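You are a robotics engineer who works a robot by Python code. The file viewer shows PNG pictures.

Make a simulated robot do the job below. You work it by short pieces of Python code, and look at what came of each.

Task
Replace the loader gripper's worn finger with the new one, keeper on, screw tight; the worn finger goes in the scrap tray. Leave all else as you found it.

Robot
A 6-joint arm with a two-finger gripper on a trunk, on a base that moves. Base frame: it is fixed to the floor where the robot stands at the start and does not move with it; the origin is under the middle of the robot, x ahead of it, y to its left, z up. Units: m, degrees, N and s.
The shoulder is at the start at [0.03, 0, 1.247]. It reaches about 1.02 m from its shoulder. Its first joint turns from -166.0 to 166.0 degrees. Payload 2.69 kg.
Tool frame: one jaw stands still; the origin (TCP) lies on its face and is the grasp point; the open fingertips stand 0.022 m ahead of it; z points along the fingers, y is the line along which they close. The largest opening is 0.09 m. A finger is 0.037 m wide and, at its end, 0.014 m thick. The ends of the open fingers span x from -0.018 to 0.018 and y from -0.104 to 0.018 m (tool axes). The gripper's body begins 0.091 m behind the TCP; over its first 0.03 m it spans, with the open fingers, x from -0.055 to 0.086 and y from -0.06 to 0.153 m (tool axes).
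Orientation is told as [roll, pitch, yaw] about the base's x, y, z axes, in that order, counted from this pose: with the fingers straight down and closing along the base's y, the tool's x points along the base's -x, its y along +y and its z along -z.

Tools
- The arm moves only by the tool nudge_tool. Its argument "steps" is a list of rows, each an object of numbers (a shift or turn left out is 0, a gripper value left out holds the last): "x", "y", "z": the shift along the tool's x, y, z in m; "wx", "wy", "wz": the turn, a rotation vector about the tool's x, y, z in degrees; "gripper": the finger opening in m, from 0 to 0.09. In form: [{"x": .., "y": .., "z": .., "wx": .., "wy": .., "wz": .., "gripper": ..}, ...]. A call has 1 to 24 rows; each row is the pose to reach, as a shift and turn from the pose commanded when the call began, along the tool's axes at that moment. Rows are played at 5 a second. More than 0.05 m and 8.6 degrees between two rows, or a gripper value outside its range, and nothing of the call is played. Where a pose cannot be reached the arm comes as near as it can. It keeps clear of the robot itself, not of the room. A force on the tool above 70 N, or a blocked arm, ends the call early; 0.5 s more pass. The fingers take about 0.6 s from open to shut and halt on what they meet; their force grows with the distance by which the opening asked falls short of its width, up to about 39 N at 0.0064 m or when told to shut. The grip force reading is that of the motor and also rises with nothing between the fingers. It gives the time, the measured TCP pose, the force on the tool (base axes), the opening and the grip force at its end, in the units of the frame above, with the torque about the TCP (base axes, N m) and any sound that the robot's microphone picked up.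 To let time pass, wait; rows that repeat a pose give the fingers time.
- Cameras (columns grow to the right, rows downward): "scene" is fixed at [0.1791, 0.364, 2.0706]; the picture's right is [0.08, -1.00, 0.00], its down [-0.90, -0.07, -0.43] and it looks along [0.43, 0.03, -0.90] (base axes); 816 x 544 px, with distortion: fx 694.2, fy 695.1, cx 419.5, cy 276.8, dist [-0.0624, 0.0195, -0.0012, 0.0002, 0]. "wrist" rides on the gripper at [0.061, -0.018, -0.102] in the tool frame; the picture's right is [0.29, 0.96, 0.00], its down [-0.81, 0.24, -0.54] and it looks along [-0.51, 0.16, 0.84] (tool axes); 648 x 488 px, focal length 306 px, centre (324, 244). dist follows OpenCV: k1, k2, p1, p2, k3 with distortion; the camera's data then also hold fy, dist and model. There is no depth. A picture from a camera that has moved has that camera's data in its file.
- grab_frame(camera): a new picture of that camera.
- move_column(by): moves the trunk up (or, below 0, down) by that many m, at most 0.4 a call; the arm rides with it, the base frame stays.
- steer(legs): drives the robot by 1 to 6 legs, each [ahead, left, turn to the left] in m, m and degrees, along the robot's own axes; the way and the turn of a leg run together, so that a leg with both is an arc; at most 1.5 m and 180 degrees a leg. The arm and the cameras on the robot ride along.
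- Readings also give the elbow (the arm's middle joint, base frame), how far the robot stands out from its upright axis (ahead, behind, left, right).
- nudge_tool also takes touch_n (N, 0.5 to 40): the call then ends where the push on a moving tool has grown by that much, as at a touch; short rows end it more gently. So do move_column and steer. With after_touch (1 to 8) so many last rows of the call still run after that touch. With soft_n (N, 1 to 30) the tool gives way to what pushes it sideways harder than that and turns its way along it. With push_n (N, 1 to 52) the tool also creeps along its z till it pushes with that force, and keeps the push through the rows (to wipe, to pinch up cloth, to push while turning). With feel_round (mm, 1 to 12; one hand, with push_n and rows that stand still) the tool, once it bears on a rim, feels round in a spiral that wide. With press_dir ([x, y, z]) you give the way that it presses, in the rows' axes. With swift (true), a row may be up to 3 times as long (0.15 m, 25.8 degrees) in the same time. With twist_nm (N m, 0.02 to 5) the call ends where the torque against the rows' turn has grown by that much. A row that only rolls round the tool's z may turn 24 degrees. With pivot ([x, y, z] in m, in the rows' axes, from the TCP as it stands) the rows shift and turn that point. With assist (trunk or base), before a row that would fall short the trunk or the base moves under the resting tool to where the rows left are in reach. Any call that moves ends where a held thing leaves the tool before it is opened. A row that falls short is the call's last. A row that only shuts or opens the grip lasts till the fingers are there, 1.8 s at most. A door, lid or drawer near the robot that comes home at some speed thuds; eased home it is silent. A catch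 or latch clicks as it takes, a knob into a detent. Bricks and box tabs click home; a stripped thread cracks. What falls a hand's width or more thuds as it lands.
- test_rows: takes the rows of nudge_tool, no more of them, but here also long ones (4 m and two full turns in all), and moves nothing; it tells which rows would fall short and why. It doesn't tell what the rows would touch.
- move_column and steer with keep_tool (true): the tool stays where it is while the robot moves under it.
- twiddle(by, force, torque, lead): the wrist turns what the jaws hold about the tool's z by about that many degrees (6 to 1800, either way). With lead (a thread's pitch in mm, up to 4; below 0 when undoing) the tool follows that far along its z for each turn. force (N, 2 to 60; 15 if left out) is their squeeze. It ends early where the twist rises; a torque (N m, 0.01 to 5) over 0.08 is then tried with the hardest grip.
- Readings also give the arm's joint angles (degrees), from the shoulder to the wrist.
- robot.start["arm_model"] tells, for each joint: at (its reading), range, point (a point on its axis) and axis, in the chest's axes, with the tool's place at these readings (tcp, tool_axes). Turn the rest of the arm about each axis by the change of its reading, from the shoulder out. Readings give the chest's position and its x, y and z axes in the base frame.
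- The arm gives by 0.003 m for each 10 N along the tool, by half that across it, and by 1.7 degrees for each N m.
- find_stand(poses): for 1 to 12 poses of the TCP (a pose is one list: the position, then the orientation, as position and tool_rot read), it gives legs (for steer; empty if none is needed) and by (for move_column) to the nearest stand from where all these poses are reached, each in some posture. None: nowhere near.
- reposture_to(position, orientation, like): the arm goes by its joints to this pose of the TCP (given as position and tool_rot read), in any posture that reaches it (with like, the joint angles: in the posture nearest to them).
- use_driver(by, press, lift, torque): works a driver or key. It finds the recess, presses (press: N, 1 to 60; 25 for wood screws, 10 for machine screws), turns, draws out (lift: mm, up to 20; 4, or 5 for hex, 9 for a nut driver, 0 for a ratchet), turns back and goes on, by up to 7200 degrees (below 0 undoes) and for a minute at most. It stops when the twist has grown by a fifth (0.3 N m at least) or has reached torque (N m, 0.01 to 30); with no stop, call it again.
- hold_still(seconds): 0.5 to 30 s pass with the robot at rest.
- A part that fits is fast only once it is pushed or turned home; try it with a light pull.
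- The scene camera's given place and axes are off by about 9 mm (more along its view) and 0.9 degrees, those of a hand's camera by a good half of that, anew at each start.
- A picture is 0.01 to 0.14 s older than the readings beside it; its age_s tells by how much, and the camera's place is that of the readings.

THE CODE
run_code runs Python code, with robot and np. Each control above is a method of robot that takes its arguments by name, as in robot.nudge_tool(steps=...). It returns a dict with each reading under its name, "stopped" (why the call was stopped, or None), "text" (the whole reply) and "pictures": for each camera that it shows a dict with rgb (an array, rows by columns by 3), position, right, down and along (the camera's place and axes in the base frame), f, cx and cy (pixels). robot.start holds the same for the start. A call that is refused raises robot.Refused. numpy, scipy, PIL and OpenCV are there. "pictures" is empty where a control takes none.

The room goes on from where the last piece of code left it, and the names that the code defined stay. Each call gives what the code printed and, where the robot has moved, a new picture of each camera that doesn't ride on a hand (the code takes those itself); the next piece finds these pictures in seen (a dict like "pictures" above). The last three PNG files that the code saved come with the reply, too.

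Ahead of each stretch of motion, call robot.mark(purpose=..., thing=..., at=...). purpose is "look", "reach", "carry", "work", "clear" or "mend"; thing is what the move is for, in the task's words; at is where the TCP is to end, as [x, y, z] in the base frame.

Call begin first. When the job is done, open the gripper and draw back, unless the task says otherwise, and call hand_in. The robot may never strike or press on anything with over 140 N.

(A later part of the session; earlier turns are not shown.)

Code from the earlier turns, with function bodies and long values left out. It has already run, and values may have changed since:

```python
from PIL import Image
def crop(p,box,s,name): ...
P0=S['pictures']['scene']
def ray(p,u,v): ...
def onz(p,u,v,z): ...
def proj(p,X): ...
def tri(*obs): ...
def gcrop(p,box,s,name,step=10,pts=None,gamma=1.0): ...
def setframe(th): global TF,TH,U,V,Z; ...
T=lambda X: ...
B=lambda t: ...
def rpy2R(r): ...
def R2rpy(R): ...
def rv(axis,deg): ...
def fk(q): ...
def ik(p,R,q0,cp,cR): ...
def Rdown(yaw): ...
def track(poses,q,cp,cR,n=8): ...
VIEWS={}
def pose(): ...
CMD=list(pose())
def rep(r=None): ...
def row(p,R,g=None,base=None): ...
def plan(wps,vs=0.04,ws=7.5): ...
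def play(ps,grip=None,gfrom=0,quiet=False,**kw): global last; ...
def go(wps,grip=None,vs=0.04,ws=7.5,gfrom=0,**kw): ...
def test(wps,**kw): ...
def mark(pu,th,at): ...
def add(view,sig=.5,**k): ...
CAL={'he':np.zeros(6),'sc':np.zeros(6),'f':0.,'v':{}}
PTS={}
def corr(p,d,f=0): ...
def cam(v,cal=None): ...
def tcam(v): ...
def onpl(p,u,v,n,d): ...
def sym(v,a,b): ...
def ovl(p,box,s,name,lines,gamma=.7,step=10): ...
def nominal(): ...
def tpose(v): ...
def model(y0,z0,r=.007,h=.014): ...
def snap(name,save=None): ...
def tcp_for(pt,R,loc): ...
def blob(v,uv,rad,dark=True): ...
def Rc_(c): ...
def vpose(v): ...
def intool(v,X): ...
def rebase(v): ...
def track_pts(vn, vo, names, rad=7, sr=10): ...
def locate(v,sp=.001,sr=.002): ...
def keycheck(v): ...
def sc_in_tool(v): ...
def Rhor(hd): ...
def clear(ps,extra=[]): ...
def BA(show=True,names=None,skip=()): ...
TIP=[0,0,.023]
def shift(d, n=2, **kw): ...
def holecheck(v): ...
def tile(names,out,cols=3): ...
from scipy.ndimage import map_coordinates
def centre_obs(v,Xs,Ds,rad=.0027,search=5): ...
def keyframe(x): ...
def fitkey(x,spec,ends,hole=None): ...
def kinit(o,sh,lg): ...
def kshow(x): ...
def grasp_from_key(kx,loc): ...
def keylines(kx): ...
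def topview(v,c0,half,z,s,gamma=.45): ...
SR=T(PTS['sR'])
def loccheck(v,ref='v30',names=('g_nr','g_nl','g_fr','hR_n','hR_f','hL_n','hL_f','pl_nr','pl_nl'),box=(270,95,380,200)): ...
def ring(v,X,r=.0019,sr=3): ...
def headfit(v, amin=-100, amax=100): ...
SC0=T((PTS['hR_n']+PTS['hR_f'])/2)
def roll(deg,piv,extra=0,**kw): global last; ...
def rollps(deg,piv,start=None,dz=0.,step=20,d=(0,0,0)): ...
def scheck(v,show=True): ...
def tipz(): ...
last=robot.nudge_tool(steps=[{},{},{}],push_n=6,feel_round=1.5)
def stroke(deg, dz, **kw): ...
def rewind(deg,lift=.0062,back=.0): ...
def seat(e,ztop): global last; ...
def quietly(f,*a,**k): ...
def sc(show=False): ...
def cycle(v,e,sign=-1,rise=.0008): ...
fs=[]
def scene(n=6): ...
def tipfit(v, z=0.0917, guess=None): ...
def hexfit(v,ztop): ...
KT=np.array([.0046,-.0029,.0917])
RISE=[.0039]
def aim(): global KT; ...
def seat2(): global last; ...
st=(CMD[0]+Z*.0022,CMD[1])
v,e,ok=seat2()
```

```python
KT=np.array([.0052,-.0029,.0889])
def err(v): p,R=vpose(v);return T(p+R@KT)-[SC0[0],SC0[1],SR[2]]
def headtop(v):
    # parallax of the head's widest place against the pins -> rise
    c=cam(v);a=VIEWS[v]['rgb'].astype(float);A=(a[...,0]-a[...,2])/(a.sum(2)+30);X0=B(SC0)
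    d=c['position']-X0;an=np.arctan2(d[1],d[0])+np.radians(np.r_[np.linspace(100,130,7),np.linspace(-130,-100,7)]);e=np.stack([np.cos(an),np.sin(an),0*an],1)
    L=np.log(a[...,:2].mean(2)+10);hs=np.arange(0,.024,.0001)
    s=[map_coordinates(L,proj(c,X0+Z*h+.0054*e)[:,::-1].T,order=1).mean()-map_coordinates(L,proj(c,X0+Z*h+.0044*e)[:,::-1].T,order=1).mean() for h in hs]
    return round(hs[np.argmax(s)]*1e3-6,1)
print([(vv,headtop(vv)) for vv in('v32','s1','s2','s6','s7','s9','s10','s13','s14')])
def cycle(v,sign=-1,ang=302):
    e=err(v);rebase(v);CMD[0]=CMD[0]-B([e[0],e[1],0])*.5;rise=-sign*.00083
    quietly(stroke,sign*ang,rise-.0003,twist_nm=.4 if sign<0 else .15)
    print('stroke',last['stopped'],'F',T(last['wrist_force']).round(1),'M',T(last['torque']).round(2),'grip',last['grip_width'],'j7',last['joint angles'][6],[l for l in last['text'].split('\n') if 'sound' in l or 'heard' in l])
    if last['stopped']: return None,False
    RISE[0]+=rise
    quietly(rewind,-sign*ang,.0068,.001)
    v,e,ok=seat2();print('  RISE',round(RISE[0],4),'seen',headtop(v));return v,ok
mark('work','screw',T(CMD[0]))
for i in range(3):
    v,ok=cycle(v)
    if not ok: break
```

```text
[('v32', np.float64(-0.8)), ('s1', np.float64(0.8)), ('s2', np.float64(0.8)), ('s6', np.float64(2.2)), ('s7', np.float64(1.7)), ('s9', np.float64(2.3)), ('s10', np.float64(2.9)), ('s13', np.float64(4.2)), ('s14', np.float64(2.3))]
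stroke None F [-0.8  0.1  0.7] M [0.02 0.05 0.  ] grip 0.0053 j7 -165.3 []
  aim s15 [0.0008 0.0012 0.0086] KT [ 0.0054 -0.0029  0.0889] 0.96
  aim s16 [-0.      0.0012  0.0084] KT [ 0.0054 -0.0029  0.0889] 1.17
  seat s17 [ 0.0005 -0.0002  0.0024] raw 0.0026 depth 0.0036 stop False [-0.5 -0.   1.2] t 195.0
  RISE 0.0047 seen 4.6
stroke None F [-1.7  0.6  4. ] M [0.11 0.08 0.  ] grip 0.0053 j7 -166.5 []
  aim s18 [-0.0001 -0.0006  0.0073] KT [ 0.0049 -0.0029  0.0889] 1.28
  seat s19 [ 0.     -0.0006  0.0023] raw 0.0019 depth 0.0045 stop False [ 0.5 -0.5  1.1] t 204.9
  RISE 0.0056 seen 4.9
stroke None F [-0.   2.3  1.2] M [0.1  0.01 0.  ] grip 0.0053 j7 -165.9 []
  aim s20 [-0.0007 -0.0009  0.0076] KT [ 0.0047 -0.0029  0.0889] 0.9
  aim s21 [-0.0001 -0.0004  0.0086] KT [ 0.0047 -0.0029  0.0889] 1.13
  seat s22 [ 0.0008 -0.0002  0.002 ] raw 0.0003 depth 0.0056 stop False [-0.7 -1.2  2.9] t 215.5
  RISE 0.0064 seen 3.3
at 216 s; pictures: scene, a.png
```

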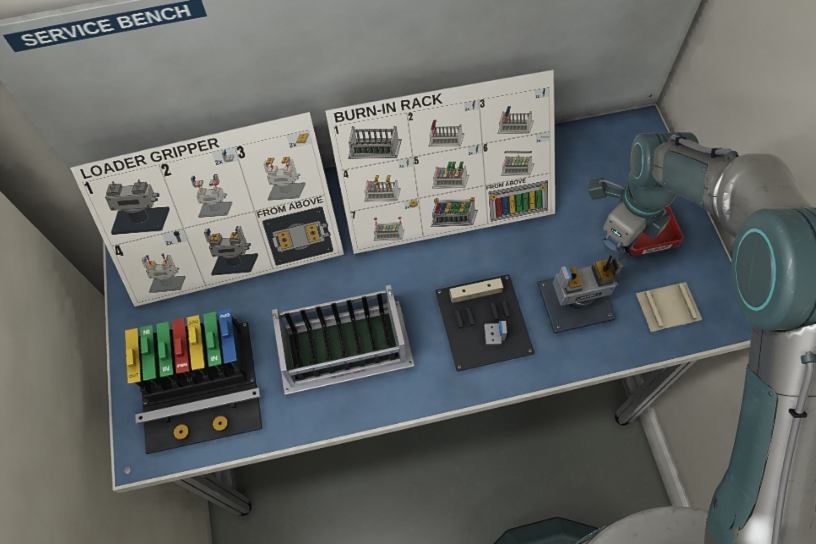

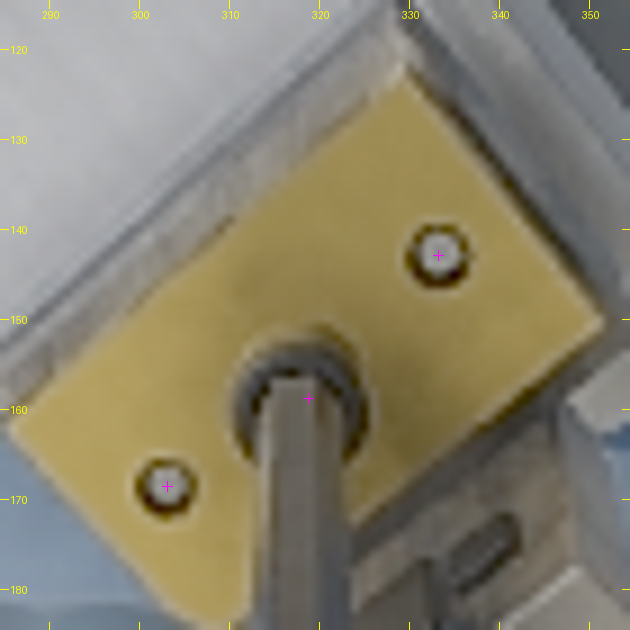

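```python
fs=[]
for i,vv in enumerate(['s12','s14','s17','s19','s22']):
    gcrop(VIEWS[vv],(280,275,310,305),8,'t%d.png'%i,step=5,gamma=.45);fs.append('t%d.png'%i)
for i,vv in enumerate(['s13','s15','s18','s20','s21']):
    gcrop(VIEWS[vv],(304,140,334,170),8,'u%d.png'%i,step=5,gamma=.45,pts=proj(cam(vv),[B(SC0)]));fs.append('u%d.png'%i)
for i,vv in enumerate(['s9','s14','s17','s19','s22']):
    gcrop(VIEWS[vv],(304,140,334,170),8,'w%d.png'%i,step=5,gamma=.45,pts=proj(cam(vv),[B(SC0)]));fs.append('w%d.png'%i)
tile(fs,'a.png',5)
def relrise(va,vb,za):
    ref=topview(va,SC0,.0075,za,10,1).astype(float);n=ref.shape[0];gu,gv=np.meshgrid(np.linspace(7.5,-7.5,n),np.linspace(7.5,-7.5,n),indexing='ij')
    d=T(cam(va)['position'])-SC0;d=d[:2]/np.linalg.norm(d[:2]);r=np.hypot(gu,gv);m=(r>4)&(r<7)&((gu*d[0]+gv*d[1])/r>-.2)
    hs=np.arange(-.005,.005,.0001);s=[np.corrcoef(topview(vb,SC0,.0075,za+h,10,1).astype(float)[m].ravel(),ref[m].ravel())[0,1] for h in hs]
    return round(float(hs[np.argmax(s)]*1e3),1)
print([(vv,relrise('s14',vv,.982)) for vv in('s6','s7','s8','s9','s10','s11','s13','s15','s16','s17','s18','s19','s20','s21','s22')])
gcrop(P0,(588,250,626,290),16,'a1.png',gamma=.6,step=5);gcrop(scene(),(588,250,626,290),16,'a2.png',gamma=.6,step=5)
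tile(['a1.png','a2.png'],'c.png',2)
```

```text
[('s6', 0.2), ('s7', -0.2), ('s8', 1.4), ('s9', 1.0), ('s10', 2.0), ('s11', 1.4), ('s13', 2.1), ('s15', 1.2), ('s16', 1.0), ('s17', 1.5), ('s18', 2.8), ('s19', 3.3), ('s20', 2.5), ('s21', 2.9), ('s22', 0.6)]
at 216 s; pictures: a.png, c.png
```

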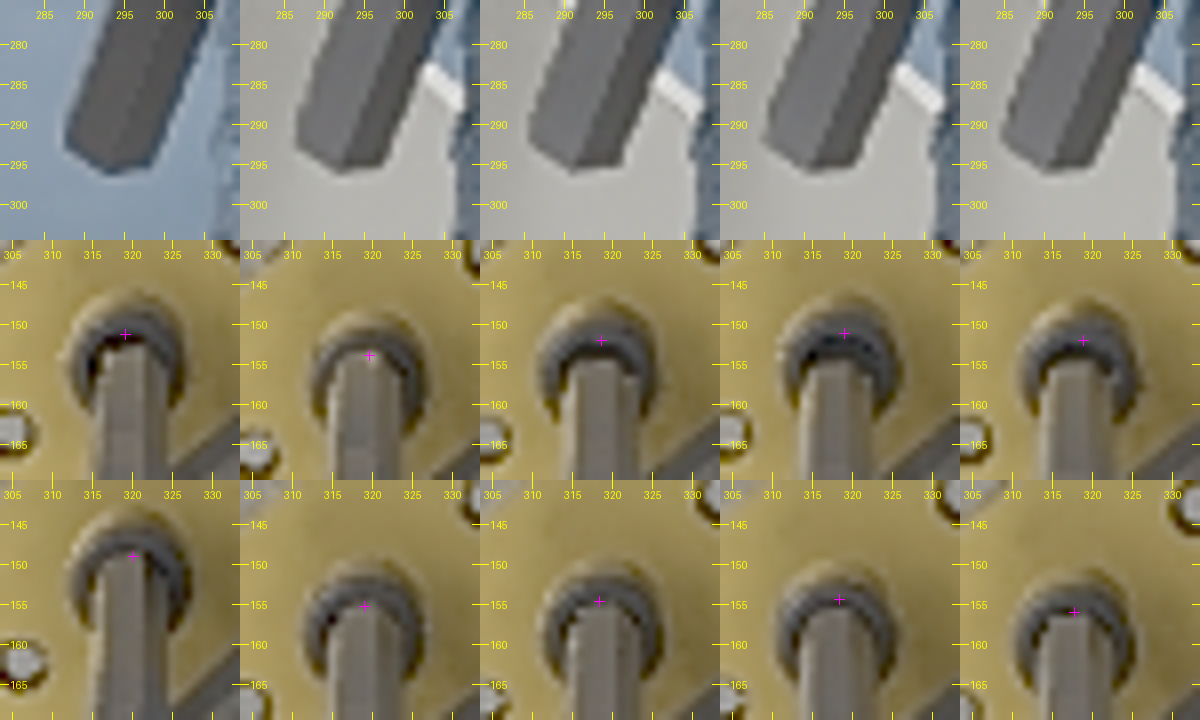

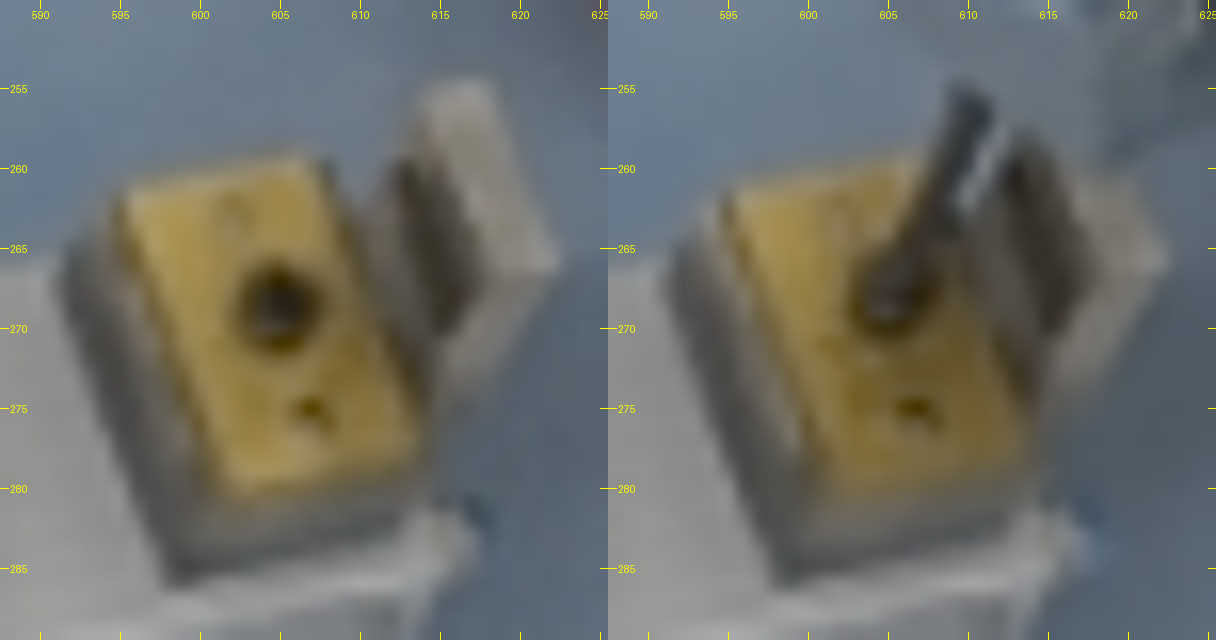

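```python
rebase(v);c0=T(CMD[0]);Ra=CMD[1]
KT=np.array([.0047,-.0033,.0889])
HR=T(PTS['bh_r']);Rp=Rdown(-90)
d1=tcp_for(HR+[0,0,.005],Rp,KT)
wp=[(c0+[0,0,.012],Ra),(c0+[.012,.015,.04],Rdown(-140)),([.785,-.04,1.10],Rdown(-110)),(d1+[0,-.004,.05],Rp),(d1,Rp)]
ps=plan(wp,vs=.035);o=clear(ps[3:],[(KT,.003)])
mark('carry','hex key',d1-[0,0,.026])
play([(B(c0+[0,0,.004]),Ra),(B(c0+[0,0,.009]),Ra)]+ps)
g=snap('v34','b.png')
def hcheck(v,hole,new=True):
    g=snap(v) if new else VIEWS[v]
    o=quietly(track_pts,v,'v27',['pl_fl','pl_nl','f_c','f_n','f_f'],rad=5,sr=5)
    other='bh_l' if hole=='bh_r' else 'bh_r';u_=proj(cam(v),PTS[other])[0]
    if 10<u_[1]<170: o[other]=blob(v,u_,10)
    add(v,**o);locate(v);p,R=vpose(v);e=T(p+R@KT-PTS[hole]);print(list(o),'tip-hole',e.round(4))
    gcrop(g,(300,135,340,180),14,'a.png',step=5,gamma=.5,pts=[proj(tcam(v),KT)[0],proj(cam(v),PTS[hole])[0]]);return e
e=hcheck('v34','bh_r',False)
```

```text
{'loader': np.float64(0.016), 'rack': np.float64(0.136), 'newf': np.float64(0.065), 'wall': np.float64(0.257), 'poster': np.float64(-0.04), 'tray': np.float64(0.219)}
t 219.0 uvz [0.7945 0.0329 0.9716] rot [-0.1, 0.0, -72.5] F [ 0.2  0.2 -1. ] M [-0.01 -0.02  0.02] grip 0.0053 37.6 q [-6.7, 51.4, 0.0, 87.8, -0.1, 40.8, 96.9] stop None
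    ["joints allow a turn about the tool's z of: [70.0, -270.0]"]
v34 cam-tcp [0.7954 0.0326 0.9727] minus cmd mm [-1.1  1.1  0.2] deg [-0.04  0.11  0.09] | read-cmd [-2.   1.4 -0.9]
loc v34 [-0.4 -1.   0.1  0.7 -0.4  0.6] rms 0.26 tcp [0.7947 0.0334 0.9721] [ -0.12   0.   -72.45]
['f_c', 'f_n', 'f_f', 'bh_l'] tip-hole [-0.002   0.0019  0.0046]
at 219 s; pictures: scene, b.png, a.png
```

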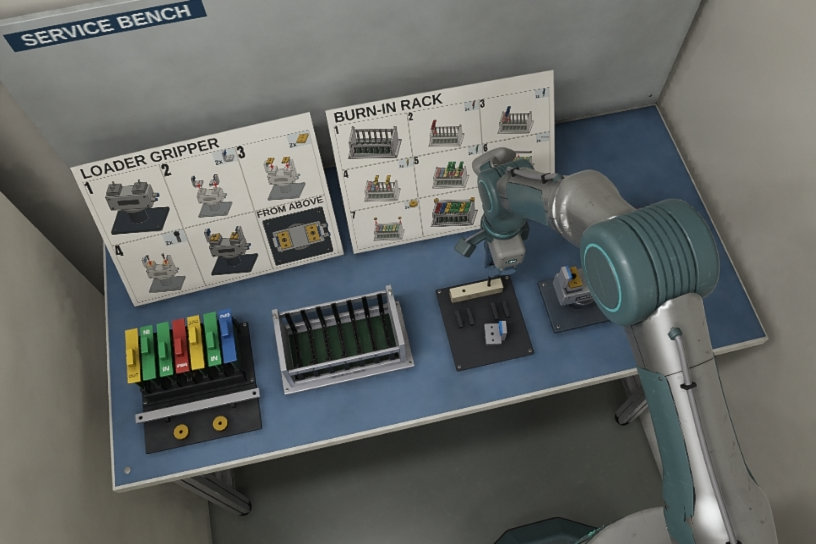

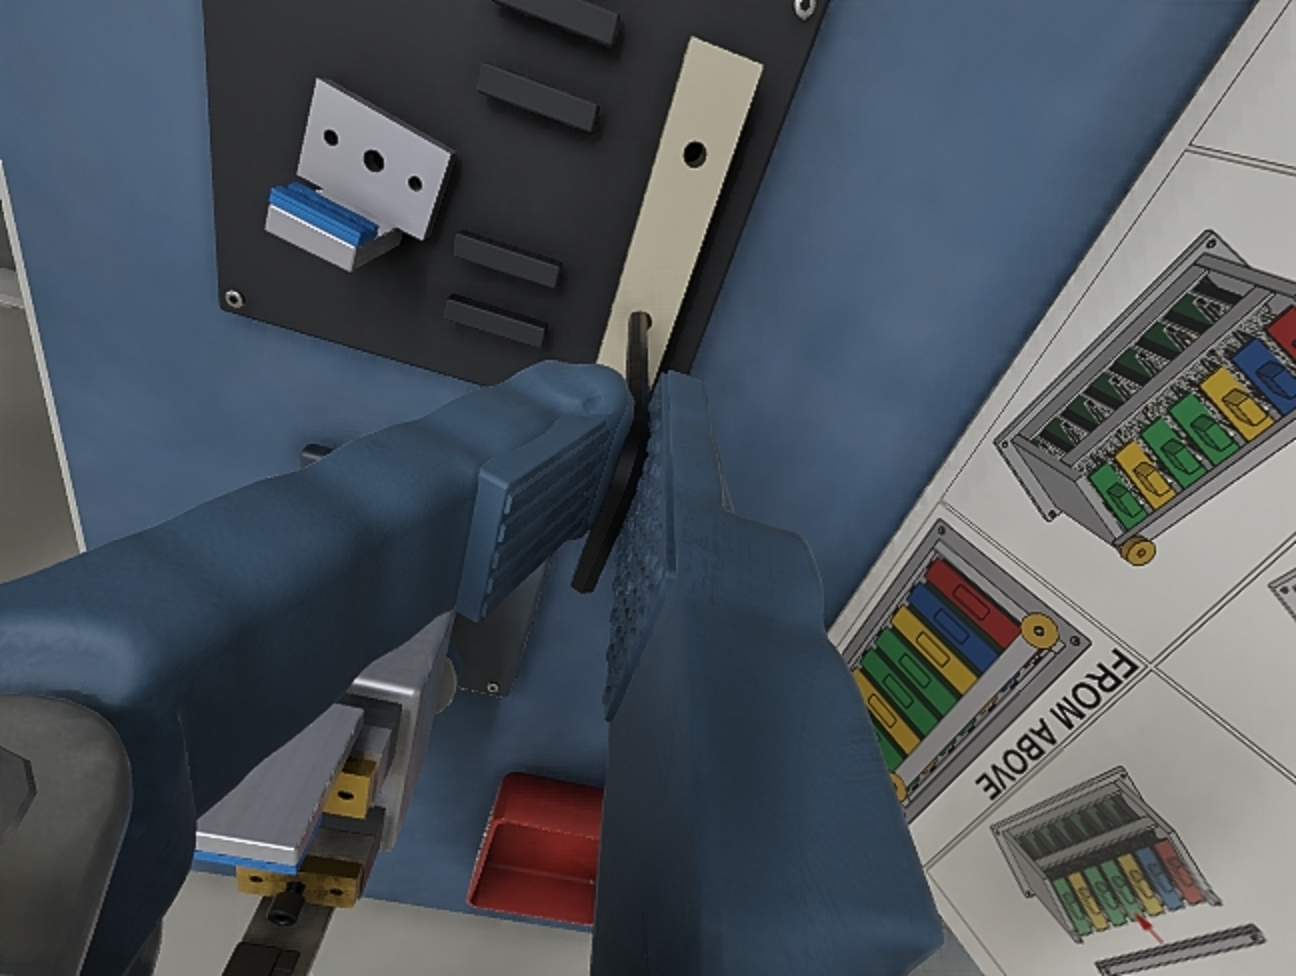

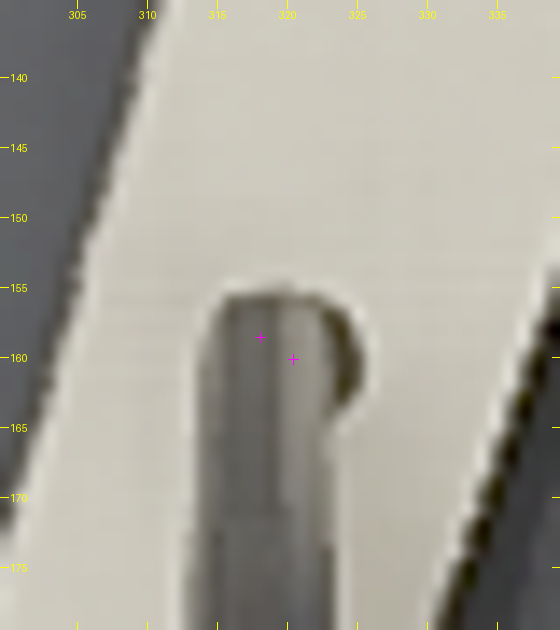

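```python
pt=T(tri((cam('v21'),494,27),(cam('sc'),553,70))[0]);pb=T(tri((cam('v21'),447,278),(cam('sc'),555,213))[0]);print(pt,pb,'u at 1.037:',np.interp(1.037,[pb[2],pt[2]],[pb[0],pt[0]]))
X0=B(SC0)
gcrop(VIEWS['v34'],(105,340,215,488),7,'b.png',step=5,gamma=.55,pts=proj(cam('v34'),[X0,X0+Z*.010,PTS['hR_n'],PTS['hR_f'],PTS['hL_f']]))
gcrop(VIEWS['v28'],(350,140,430,205),12,'a.png',step=5,gamma=.5)
gcrop(VIEWS['v34'],(230,0,320,75),11,'c.png',step=5,gamma=.5)
```

```text
[ 1.075  -0.1464  1.1167] [ 0.9269 -0.1466  0.8561] u at 1.037: 1.0297192946679208
at 219 s; pictures: b.png, a.png, c.png
```

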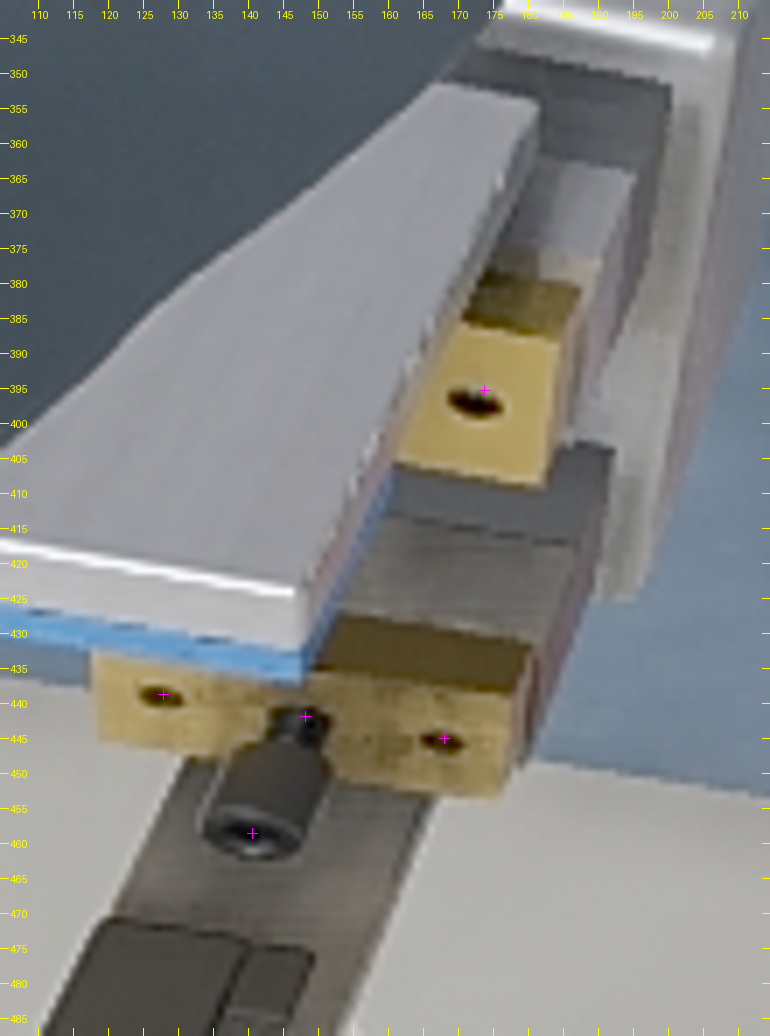

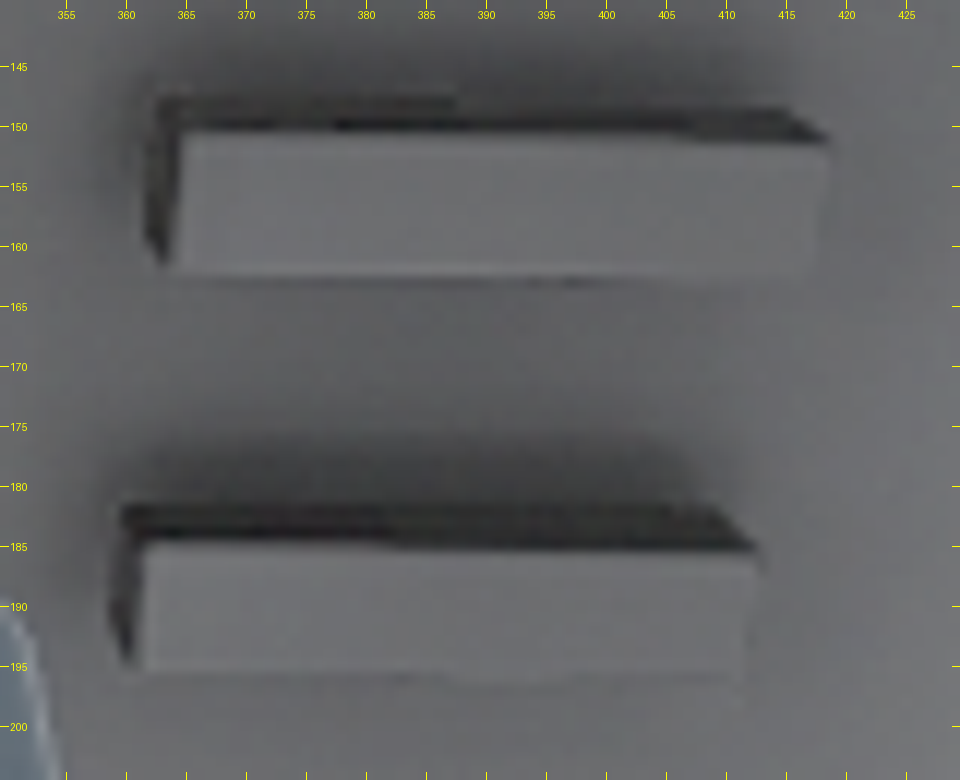

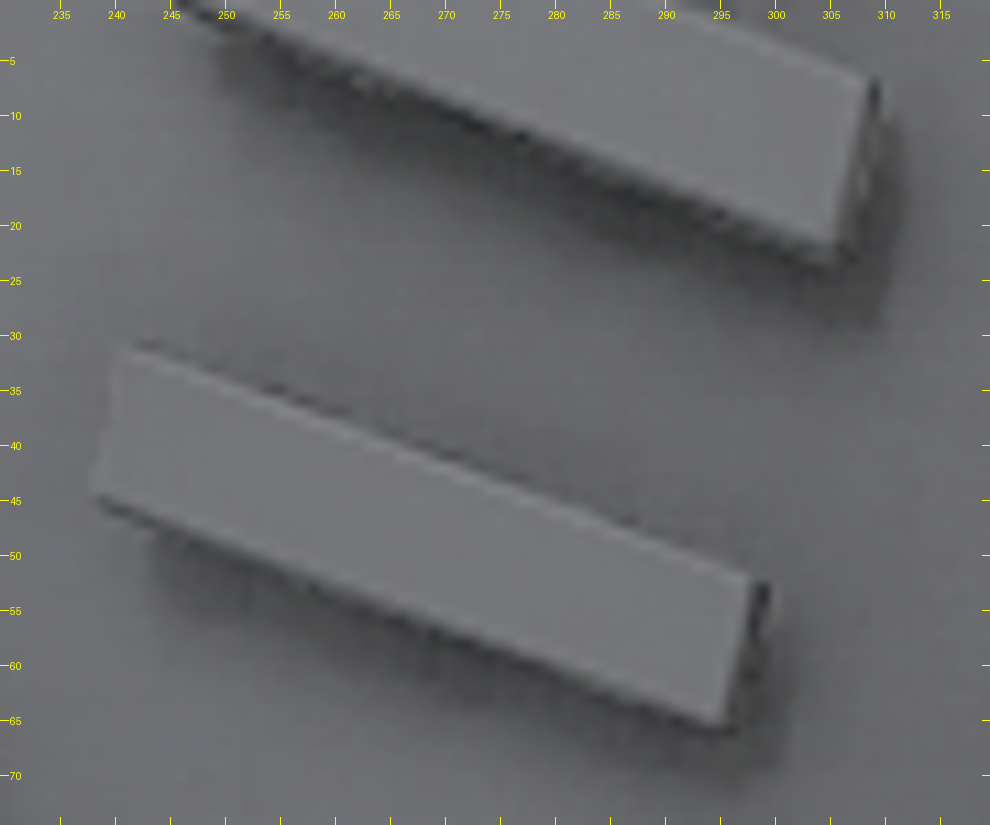

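```python
KT=onpl(tcam('v34'),318.3,159.6,[0,0,1],.0889);print(KT)
p,R=vpose('v34');e=T(p+R@KT-PTS['bh_r']);print(e)
shift([-e[0]*.8,-e[1]*.8,-.002])
e=hcheck('v35','bh_r')
```

```text
[ 0.0041 -0.003   0.0889]
[-0.0017  0.0013  0.0046]
t 219.8 uvz [0.7978 0.0294 0.969 ] rot [-0.2, 0.0, -72.5] F [-0.8 -0.2 -0.1] M [-0.04  0.01 -0.01] grip 0.0053 37.3 q [-6.5, 51.9, 0.0, 87.1, -0.1, 40.9, 96.6] stop None
    ["joints allow a turn about the tool's z of: [70.0, -270.0]"]
v35 cam-tcp [0.7975 0.0307 0.9695] minus cmd mm [-0.3  0.3 -1.1] deg [0.02 0.1  0.07] | read-cmd [-0.1 -1.1 -1.5]
loc v35 [-0.3 -0.3  0.   0.3 -0.4  0.4] rms 0.2 tcp [0.7972 0.0309 0.9692] [ -0.12   0.03 -72.46]
['f_c', 'f_n', 'f_f', 'bh_l'] tip-hole [ 0.0008 -0.0011  0.0017]
at 220 s; pictures: scene, a.png
```

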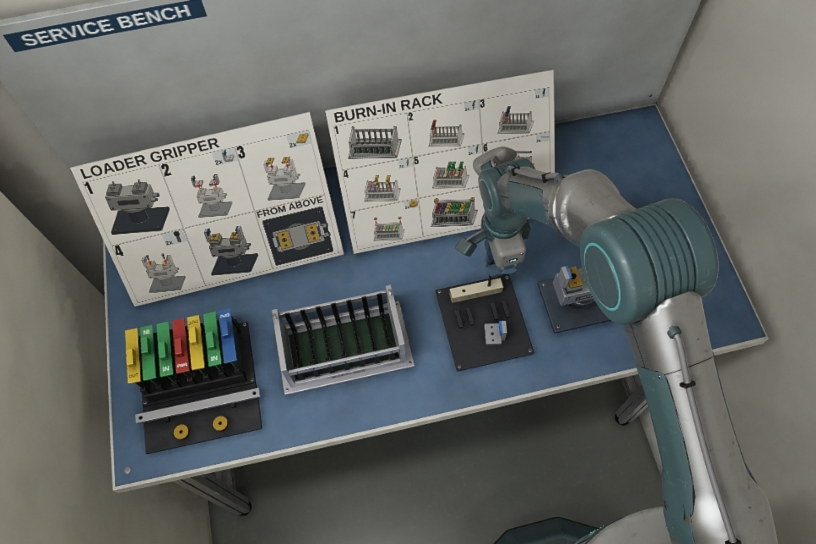

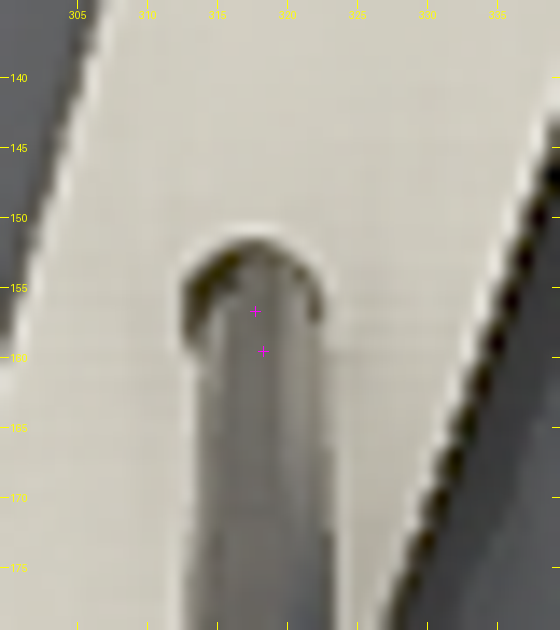

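```python
def into_hole(e,depth=.0205,tn=3):
    p0=CMD[0]-B([e[0],e[1],0])*.7;Ra=CMD[1];gap=max(e[2],.0005)
    play([(p0-Z*dz,Ra) for dz in[gap*.2,gap*.6,gap+.0005,gap+.002,gap+.005,gap+.009,gap+.013,gap+.017,gap+depth]],touch_n=tn)
into_hole(e)
e=hcheck('v36','bh_r')
if e[2]<-.015:
    mark('clear','hex key',T(CMD[0])+[0,0,.05])
    play([tuple(CMD)]*2,grip=.02)
```

```text
t 221.9 uvz [0.7968 0.0311 0.9464] rot [-0.2, 0.0, -72.5] F [-1.  -0.2 -0.2] M [-0.04  0.05 -0.02] grip 0.0053 37.3 q [-6.6, 54.2, 0.0, 86.6, -0.2, 39.2, 96.8] stop None
    ["joints allow a turn about the tool's z of: [70.0, -270.0]"]
v36 cam-tcp [0.796  0.0306 0.947 ] minus cmd mm [-1.4 -0.6 -1.3] deg [-0.09  0.14 -0.  ] | read-cmd [-0.5 -0.1 -1.9]
loc v36 [ 1.3 -0.6 -0.1  0.5  0.6  0.7] rms 0.28 tcp [0.7971 0.0316 0.9467] [ -0.1   -0.05 -72.52]
['f_c', 'f_n', 'f_f', 'bh_l'] tip-hole [ 0.0007 -0.0005 -0.0208]
t 222.9 uvz [0.7968 0.0306 0.946 ] rot [-0.2, 0.3, -72.5] F [-0.5  0.4  0.1] M [-0.01  0.03  0.04] grip 0.0201 0.1 q [-6.4, 54.2, 0.0, 86.7, 0.5, 39.0, 96.0] stop None
    ['mean force: [-0.33, -0.16, 0.1]', "joints allow a turn about the tool's z of: [70.0, -270.0]"]
at 223 s; pictures: scene, a.png
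```

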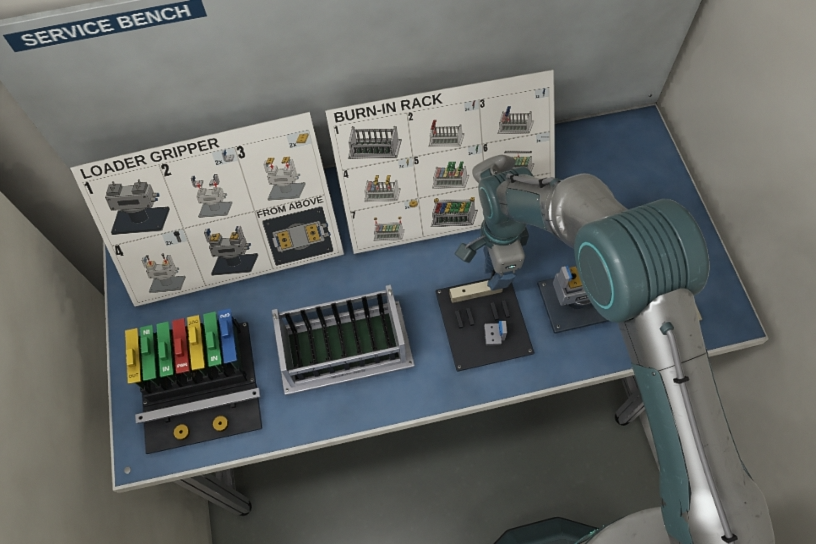

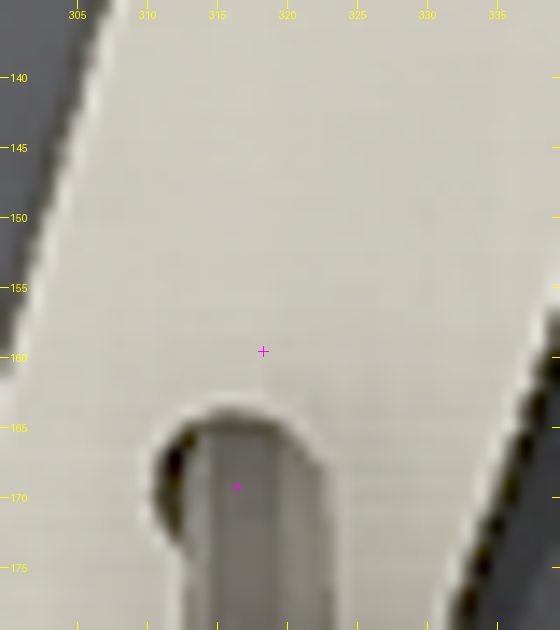

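```python
rebase('v36');c0=T(CMD[0])
def Rlean(yaw,beta): return Rdown(yaw)@rv([1,0,0],-beta)
Rk=Rlean(-90.6,12);print(T(Rk[:,2]))
kt=np.array([.7522,-.1493,.9705])
k1=tcp_for(kt+[.001,0,.022],Rk,TIP)
wp=[(c0+[.003,0,.03],Rp),(c0+[0,-.02,.085],Rp),([.762,-.10,1.05],Rk),(k1+[0,.003,.015],Rk),(k1,Rk)]
ps=plan(wp);clear(ps[:-3],[((0,-.055,.01),.018)])
mark('reach','keeper',tcp_for(kt,Rk,TIP))
play(ps,grip=.047,gfrom=2)
g=snap('v37','a.png')
gcrop(g,(185,130,345,290),7,'b.png',gamma=.6,pts=proj(cam('v37'),[PTS[n] for n in('hR_n','hR_f','kR_nl','kR_nr','b_nl','b_nr')]))
```

```text
[ 0.2079 -0.0022 -0.9781]
{'loader': np.float64(0.012), 'rack': np.float64(0.133), 'newf': np.float64(0.046), 'wall': np.float64(0.341), 'poster': np.float64(-0.044), 'tray': np.float64(0.227)}
t 225.7 uvz [ 0.7476 -0.1526  1.015 ] rot [11.9, -0.2, -73.2] F [-0.7  0.8  0.1] M [0.01 0.01 0.03] grip 0.0468 0.1 q [12.1, 38.8, 0.0, 107.2, 6.0, 22.2, 73.3] stop None
    ["joints allow a turn about the tool's z of: [100.0, -240.0]"]
v37 cam-tcp [ 0.7468 -0.1507  1.0163] minus cmd mm [-1.7 -1.4  1.3] deg [-0.03  0.05 -0.  ] | read-cmd [-0.8 -3.3  0. ]
at 226 s; pictures: scene, a.png, b.png
```

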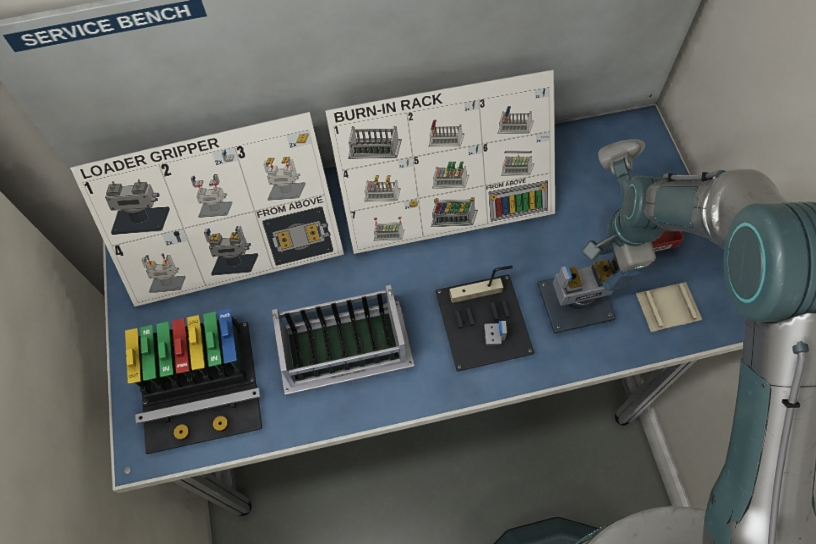

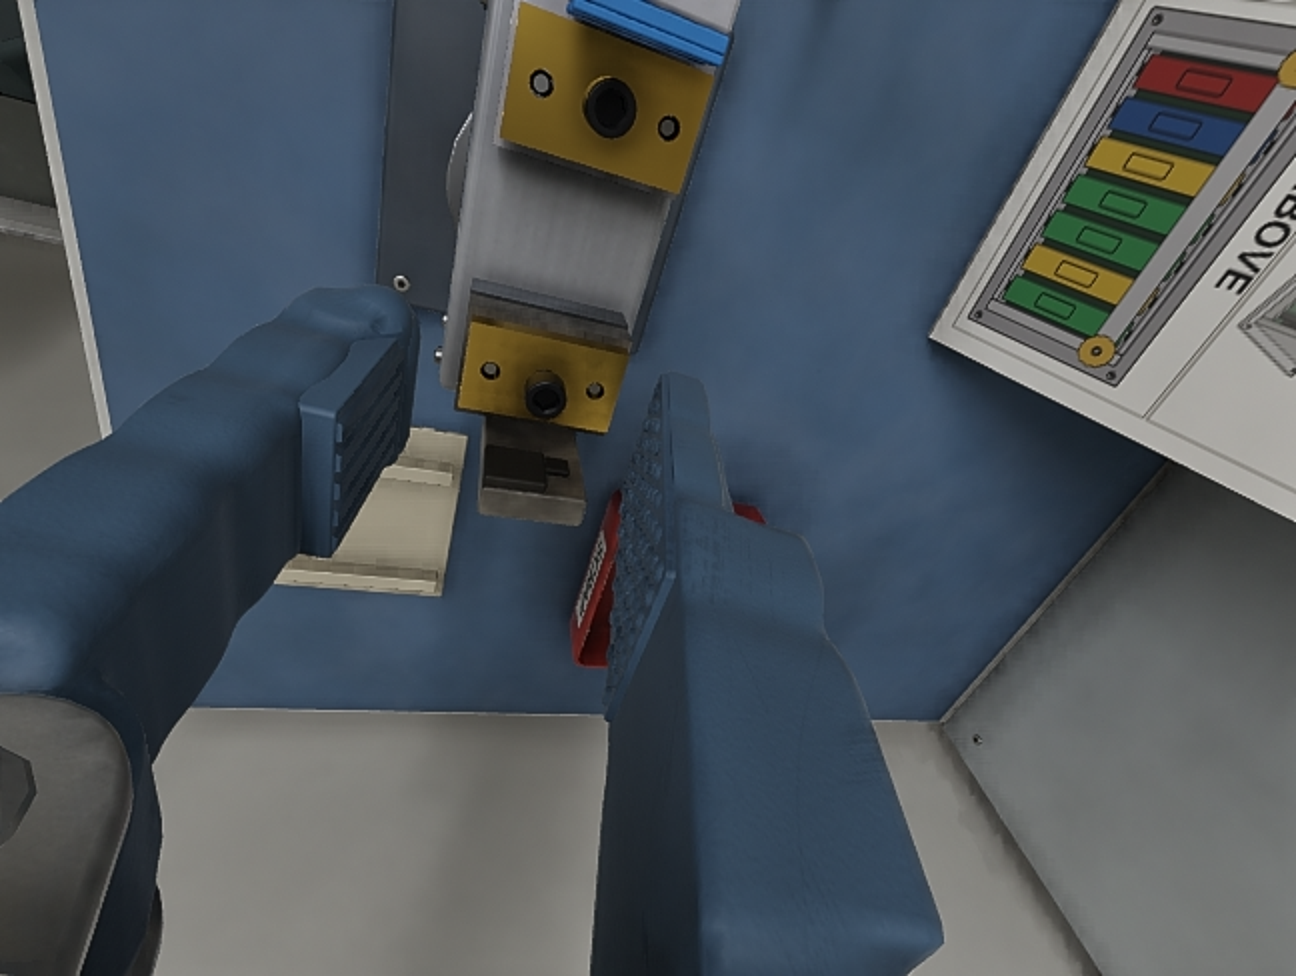

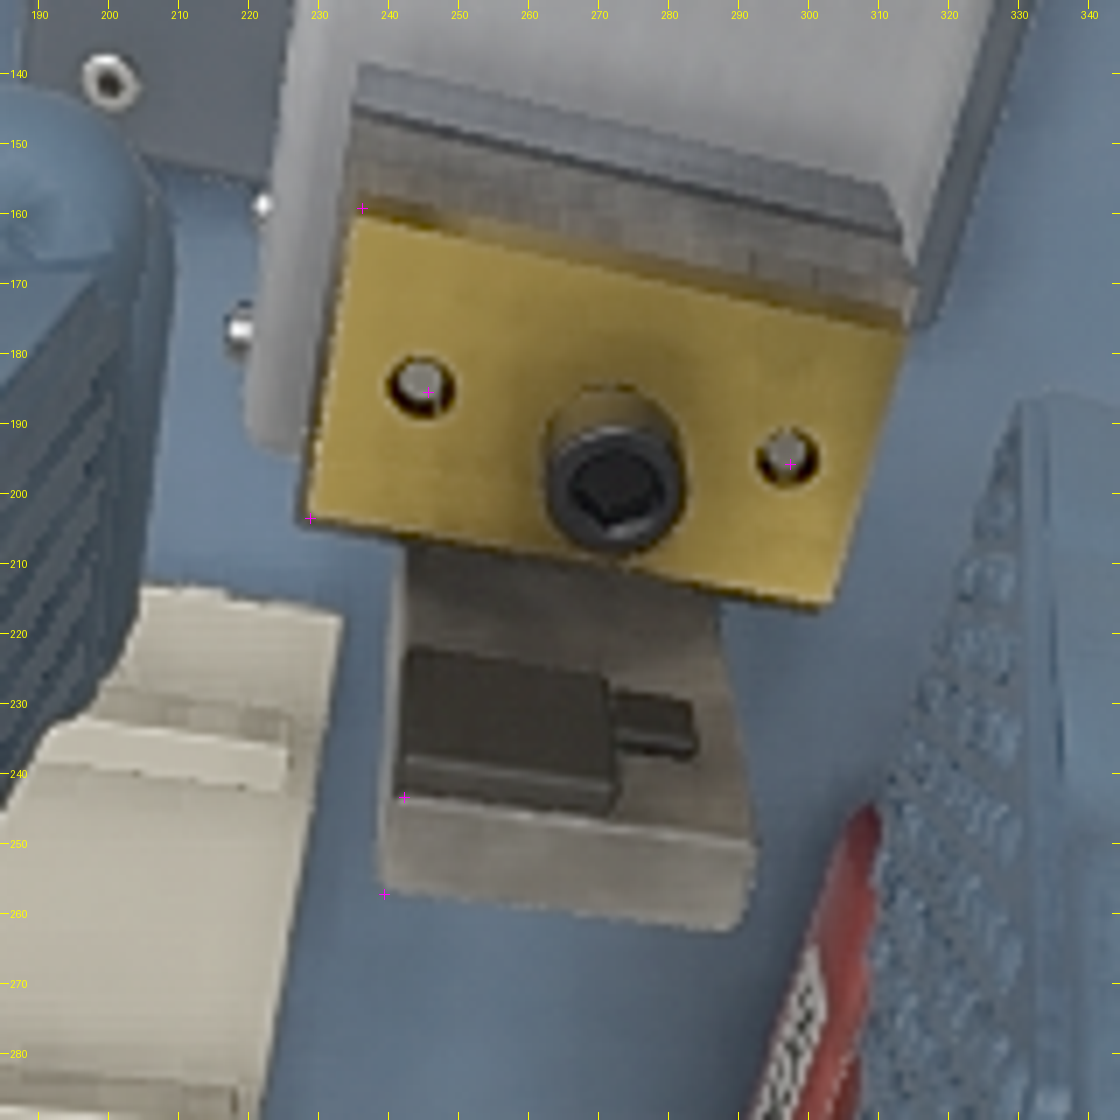

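```python
add('v37',.35,hR_n=(244.5,184.7),hR_f=(297,194.8),hL_n=ring('v37',PTS['hL_n']),hL_f=ring('v37',PTS['hL_f']),g_nr=(200.2,141.2))
add('v37',.5,kR_nl=(235.3,160.2),kR_fl=(314.3,177.3),kR_fr=(303.3,215.7),kR_nr=(228.3,203.4),b_nl=(241,242.7),b_fl=(292.7,250),b_fr=(289.5,262.6),b_nr=(239.3,256.8),r_fr=(220.5,297.5),r_fl=(233.3,217.8))
add('v34',.4,hR_n=(127.5,438.9),hR_f=(167.7,445.4),hL_f=(172.3,396.9),kR_fl=(178.5,438.8),kR_fr=(176.5,453.8),kR_nr=(118,445.3),kL_fl=(184.7,388.3),kL_fr=(182,409))
SKIP=[v for v in VIEWS if v.startswith('s')]+['v23','v24','v25','v32','v35','v36','v22']
BA(names=['hR_n','hR_f','hL_n','hL_f','kR_nr','kR_nl','kR_fl','kR_fr','b_nr','b_nl','b_fr','b_fl','bh_r','f_c','f_n','f_f'],skip=SKIP)
c=cam('v37');zk=PTS['hR_n'][2]
for n,uv,dz in [('kbot fl',(313.8,174),.005),('kbot nl',(235.3,157),.005),('base top fl',(315.8,171),.005),('base top nl',(233.6,152),.005),('base bot fl',(312.8,163.6),.013),('base bot nl',(234.8,144.6),.013),('base top nr',(226.3,204.3),.005),('jaw bot nl',(236,138.5),.02),('hole l',(239.8,184.2),0),('hole r',(249.4,185.3),0)]:
    print(n,T(onz(c,*uv,zk-dz)))
c=cam('v34')
print('thick',[proj(c,PTS['kR_fl']-Z*t)[0].round(1) for t in(0,.004,.005)],[proj(c,PTS['kL_fl']-Z*t)[0].round(1) for t in(0,.004,.005)])
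print('rails',[T(tri((cam('v28'),*a),(cam('v34'),*b))[0]) for a,b in [((364.4,150.3),(295,65.3)),((363.7,162.3),(298,52)),((418.7,151.4),(237.7,44.3)),((361.6,184.4),(305,22)),((360.8,195.3),(308.6,7))]])
```

```text
cost 33.9 n 270 he [ 0.0026  0.0011 -0.0009  0.0035 -0.0013 -0.0121] sd [0.0004 0.0004 0.0006 0.0011 0.0012 0.0014] f -0.03
hR_n [ 0.7186 -0.153   0.9733] [0.3 0.3 0.7] {'v2': 0.1, 'sc': 0.6, 'v30': 0.1, 'v31': 0.0, 'v33': 0.0, 'v37': 0.2, 'v34': 0.0}
hR_f [ 0.7446 -0.1532  0.9733] [0.3 0.3 0.7] {'v2': 0.1, 'sc': 0.3, 'v30': 0.1, 'v33': 0.0, 'v37': 0.2, 'v34': 0.1}
hL_n [ 0.7191 -0.0929  0.9733] [0.3 0.3 0.7] {'v2': 0.1, 'sc': 0.3, 'v30': 0.2, 'v31': 0.2, 'v37': 0.1}
hL_f [ 0.7451 -0.0932  0.9735] [0.3 0.4 0.7] {'v2': 0.1, 'v30': 0.3, 'v37': 0.1, 'v34': 0.0}
kR_nr [ 0.7123 -0.1642  0.9735] [0.3 0.4 0.7] {'v2': 0.4, 'sc': 0.4, 'v30': 0.2, 'v37': 0.4, 'v34': 0.3}
kR_nl [ 0.7127 -0.1419  0.973 ] [0.3 0.3 0.9] {'v2': 0.2, 'sc': 0.8, 'v30': 0.3, 'v37': 0.3}
kR_fl [ 0.7509 -0.1422  0.9732] [0.3 0.4 0.7] {'v2': 0.3, 'sc': 0.7, 'v37': 0.3, 'v34': 0.3}
kR_fr [ 0.7508 -0.1645  0.9731] [0.4 0.4 0.7] {'v2': 0.2, 'sc': 0.9, 'v37': 0.1, 'v34': 0.0}
b_nr [ 0.7199 -0.1755  1.0008] [0.3 0.4 0.8] {'v2': 0.2, 'sc': 0.3, 'v30': 0.3, 'v37': 0.3}
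b_nl [ 0.7198 -0.1685  0.9998] [0.3 0.3 0.8] {'v2': 0.3, 'sc': 0.5, 'v30': 0.3, 'v37': 0.3}
b_fr [ 0.7432 -0.1759  1.0002] [0.4 0.4 0.8] {'v2': 0.5, 'sc': 0.4, 'v30': 0.4, 'v37': 0.1}
b_fl [ 0.7431 -0.1685  1.0002] [0.4 0.4 0.8] {'v2': 0.2, 'sc': 0.5, 'v30': 0.3, 'v37': 0.1}
bh_r [0.7932 0.0362 0.8785] [0.5 0.5 0.8] {'sc': 0.0, 'v0': 0.1, 'v27': 0.0}
f_c [0.7018 0.0547 0.8647] [0.5 0.4 1. ] {'sc': 0.1, 'v0': 0.1, 'v27': 0.1, 'v28': 0.0, 'v34': 0.1}
f_n [0.689  0.0572 0.8647] [0.5 0.4 0.9] {'sc': 0.1, 'v0': 0.1, 'v1': 0.2, 'v27': 0.1, 'v28': 0.0, 'v34': 0.1}
f_f [0.7144 0.0522 0.8645] [0.5 0.4 1.2] {'v27': 0.1, 'sc': 0.1, 'v28': 0.0, 'v34': 0.1}
kbot fl [ 0.7514 -0.1424  0.9683]
kbot nl [ 0.7126 -0.1422  0.9683]
base top fl [ 0.7519 -0.1406  0.9683]
base top nl [ 0.7116 -0.1401  0.9683]
base bot fl [ 0.7515 -0.1399  0.9603]
base bot nl [ 0.7117 -0.1391  0.9603]
base top nr [ 0.7115 -0.1678  0.9683]
jaw bot nl [ 0.7118 -0.1382  0.9533]
hole l [ 0.7163 -0.1532  0.9733]
hole r [ 0.7208 -0.1528  0.9733]
thick [array([178.3, 438.7]), array([180.7, 432.3]), array([181.3, 430.8])] [array([184.7, 388.3]), array([187.4, 381.8]), array([188.1, 380.2])]
rails [array([0.7631, 0.0819, 0.8629]), array([0.7632, 0.089 , 0.8642]), array([0.7286, 0.0822, 0.8628]), array([0.7631, 0.104 , 0.8622]), array([0.7633, 0.111 , 0.8638])]
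at 226 s; pictures: none, as the robot has not moved
```

```python
rebase('v37')
kt=np.array([.7522,-.1503,.9702])
k2=tcp_for(kt,Rk,TIP)
go([(k2+[.0015,0,.008],Rk),(k2,Rk)],vs=.005,touch_n=4)
def kcheck(v,names=('hL_n','hL_f','hR_n','hR_f'),box=(185,150,345,310)):
    g=snap(v);CAL['v'].pop(v,None);o={}
    for n in names:
        if 8<proj(cam(v),PTS[n])[0][1]: o[n]=ring(v,PTS[n],sr=5)
    o.update(quietly(track_pts,v,'v37',['g_nr'],rad=5,sr=5))
    add(v,.35,**o);locate(v);p,R=vpose(v);print(list(o),'fixed tip',T(p+R@TIP))
    gcrop(g,box,6,'b.png',gamma=.6,pts=list(o.values()));return T(p+R@TIP)
t=kcheck('v38')
```

```text
t 227.2 uvz [ 0.7475 -0.1498  0.9921] rot [11.9, -0.2, -73.2] F [-0.4  0.2  0. ] M [ 0.02 -0.01 -0.02] grip 0.0468 0.1 q [11.8, 41.3, 0.0, 107.1, 6.6, 19.7, 73.0] stop None
    ["joints allow a turn about the tool's z of: [100.0, -240.0]"]
v38 cam-tcp [ 0.7478 -0.1489  0.9921] minus cmd mm [ 0.4  1.4 -0.6] deg [ 0.01  0.06 -0.21] | read-cmd [ 0.1  0.4 -0.6]
loc v38 [ 0.3 -0.  -1.3 -0.3  0.4 -0.5] rms 0.68 tcp [ 0.7477 -0.1481  0.9932] [ 11.94  -0.01 -73.28]
['hL_n', 'hL_f', 'hR_n', 'hR_f'] fixed tip [ 0.7525 -0.1481  0.9707]
at 227 s; pictures: scene, b.png
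```

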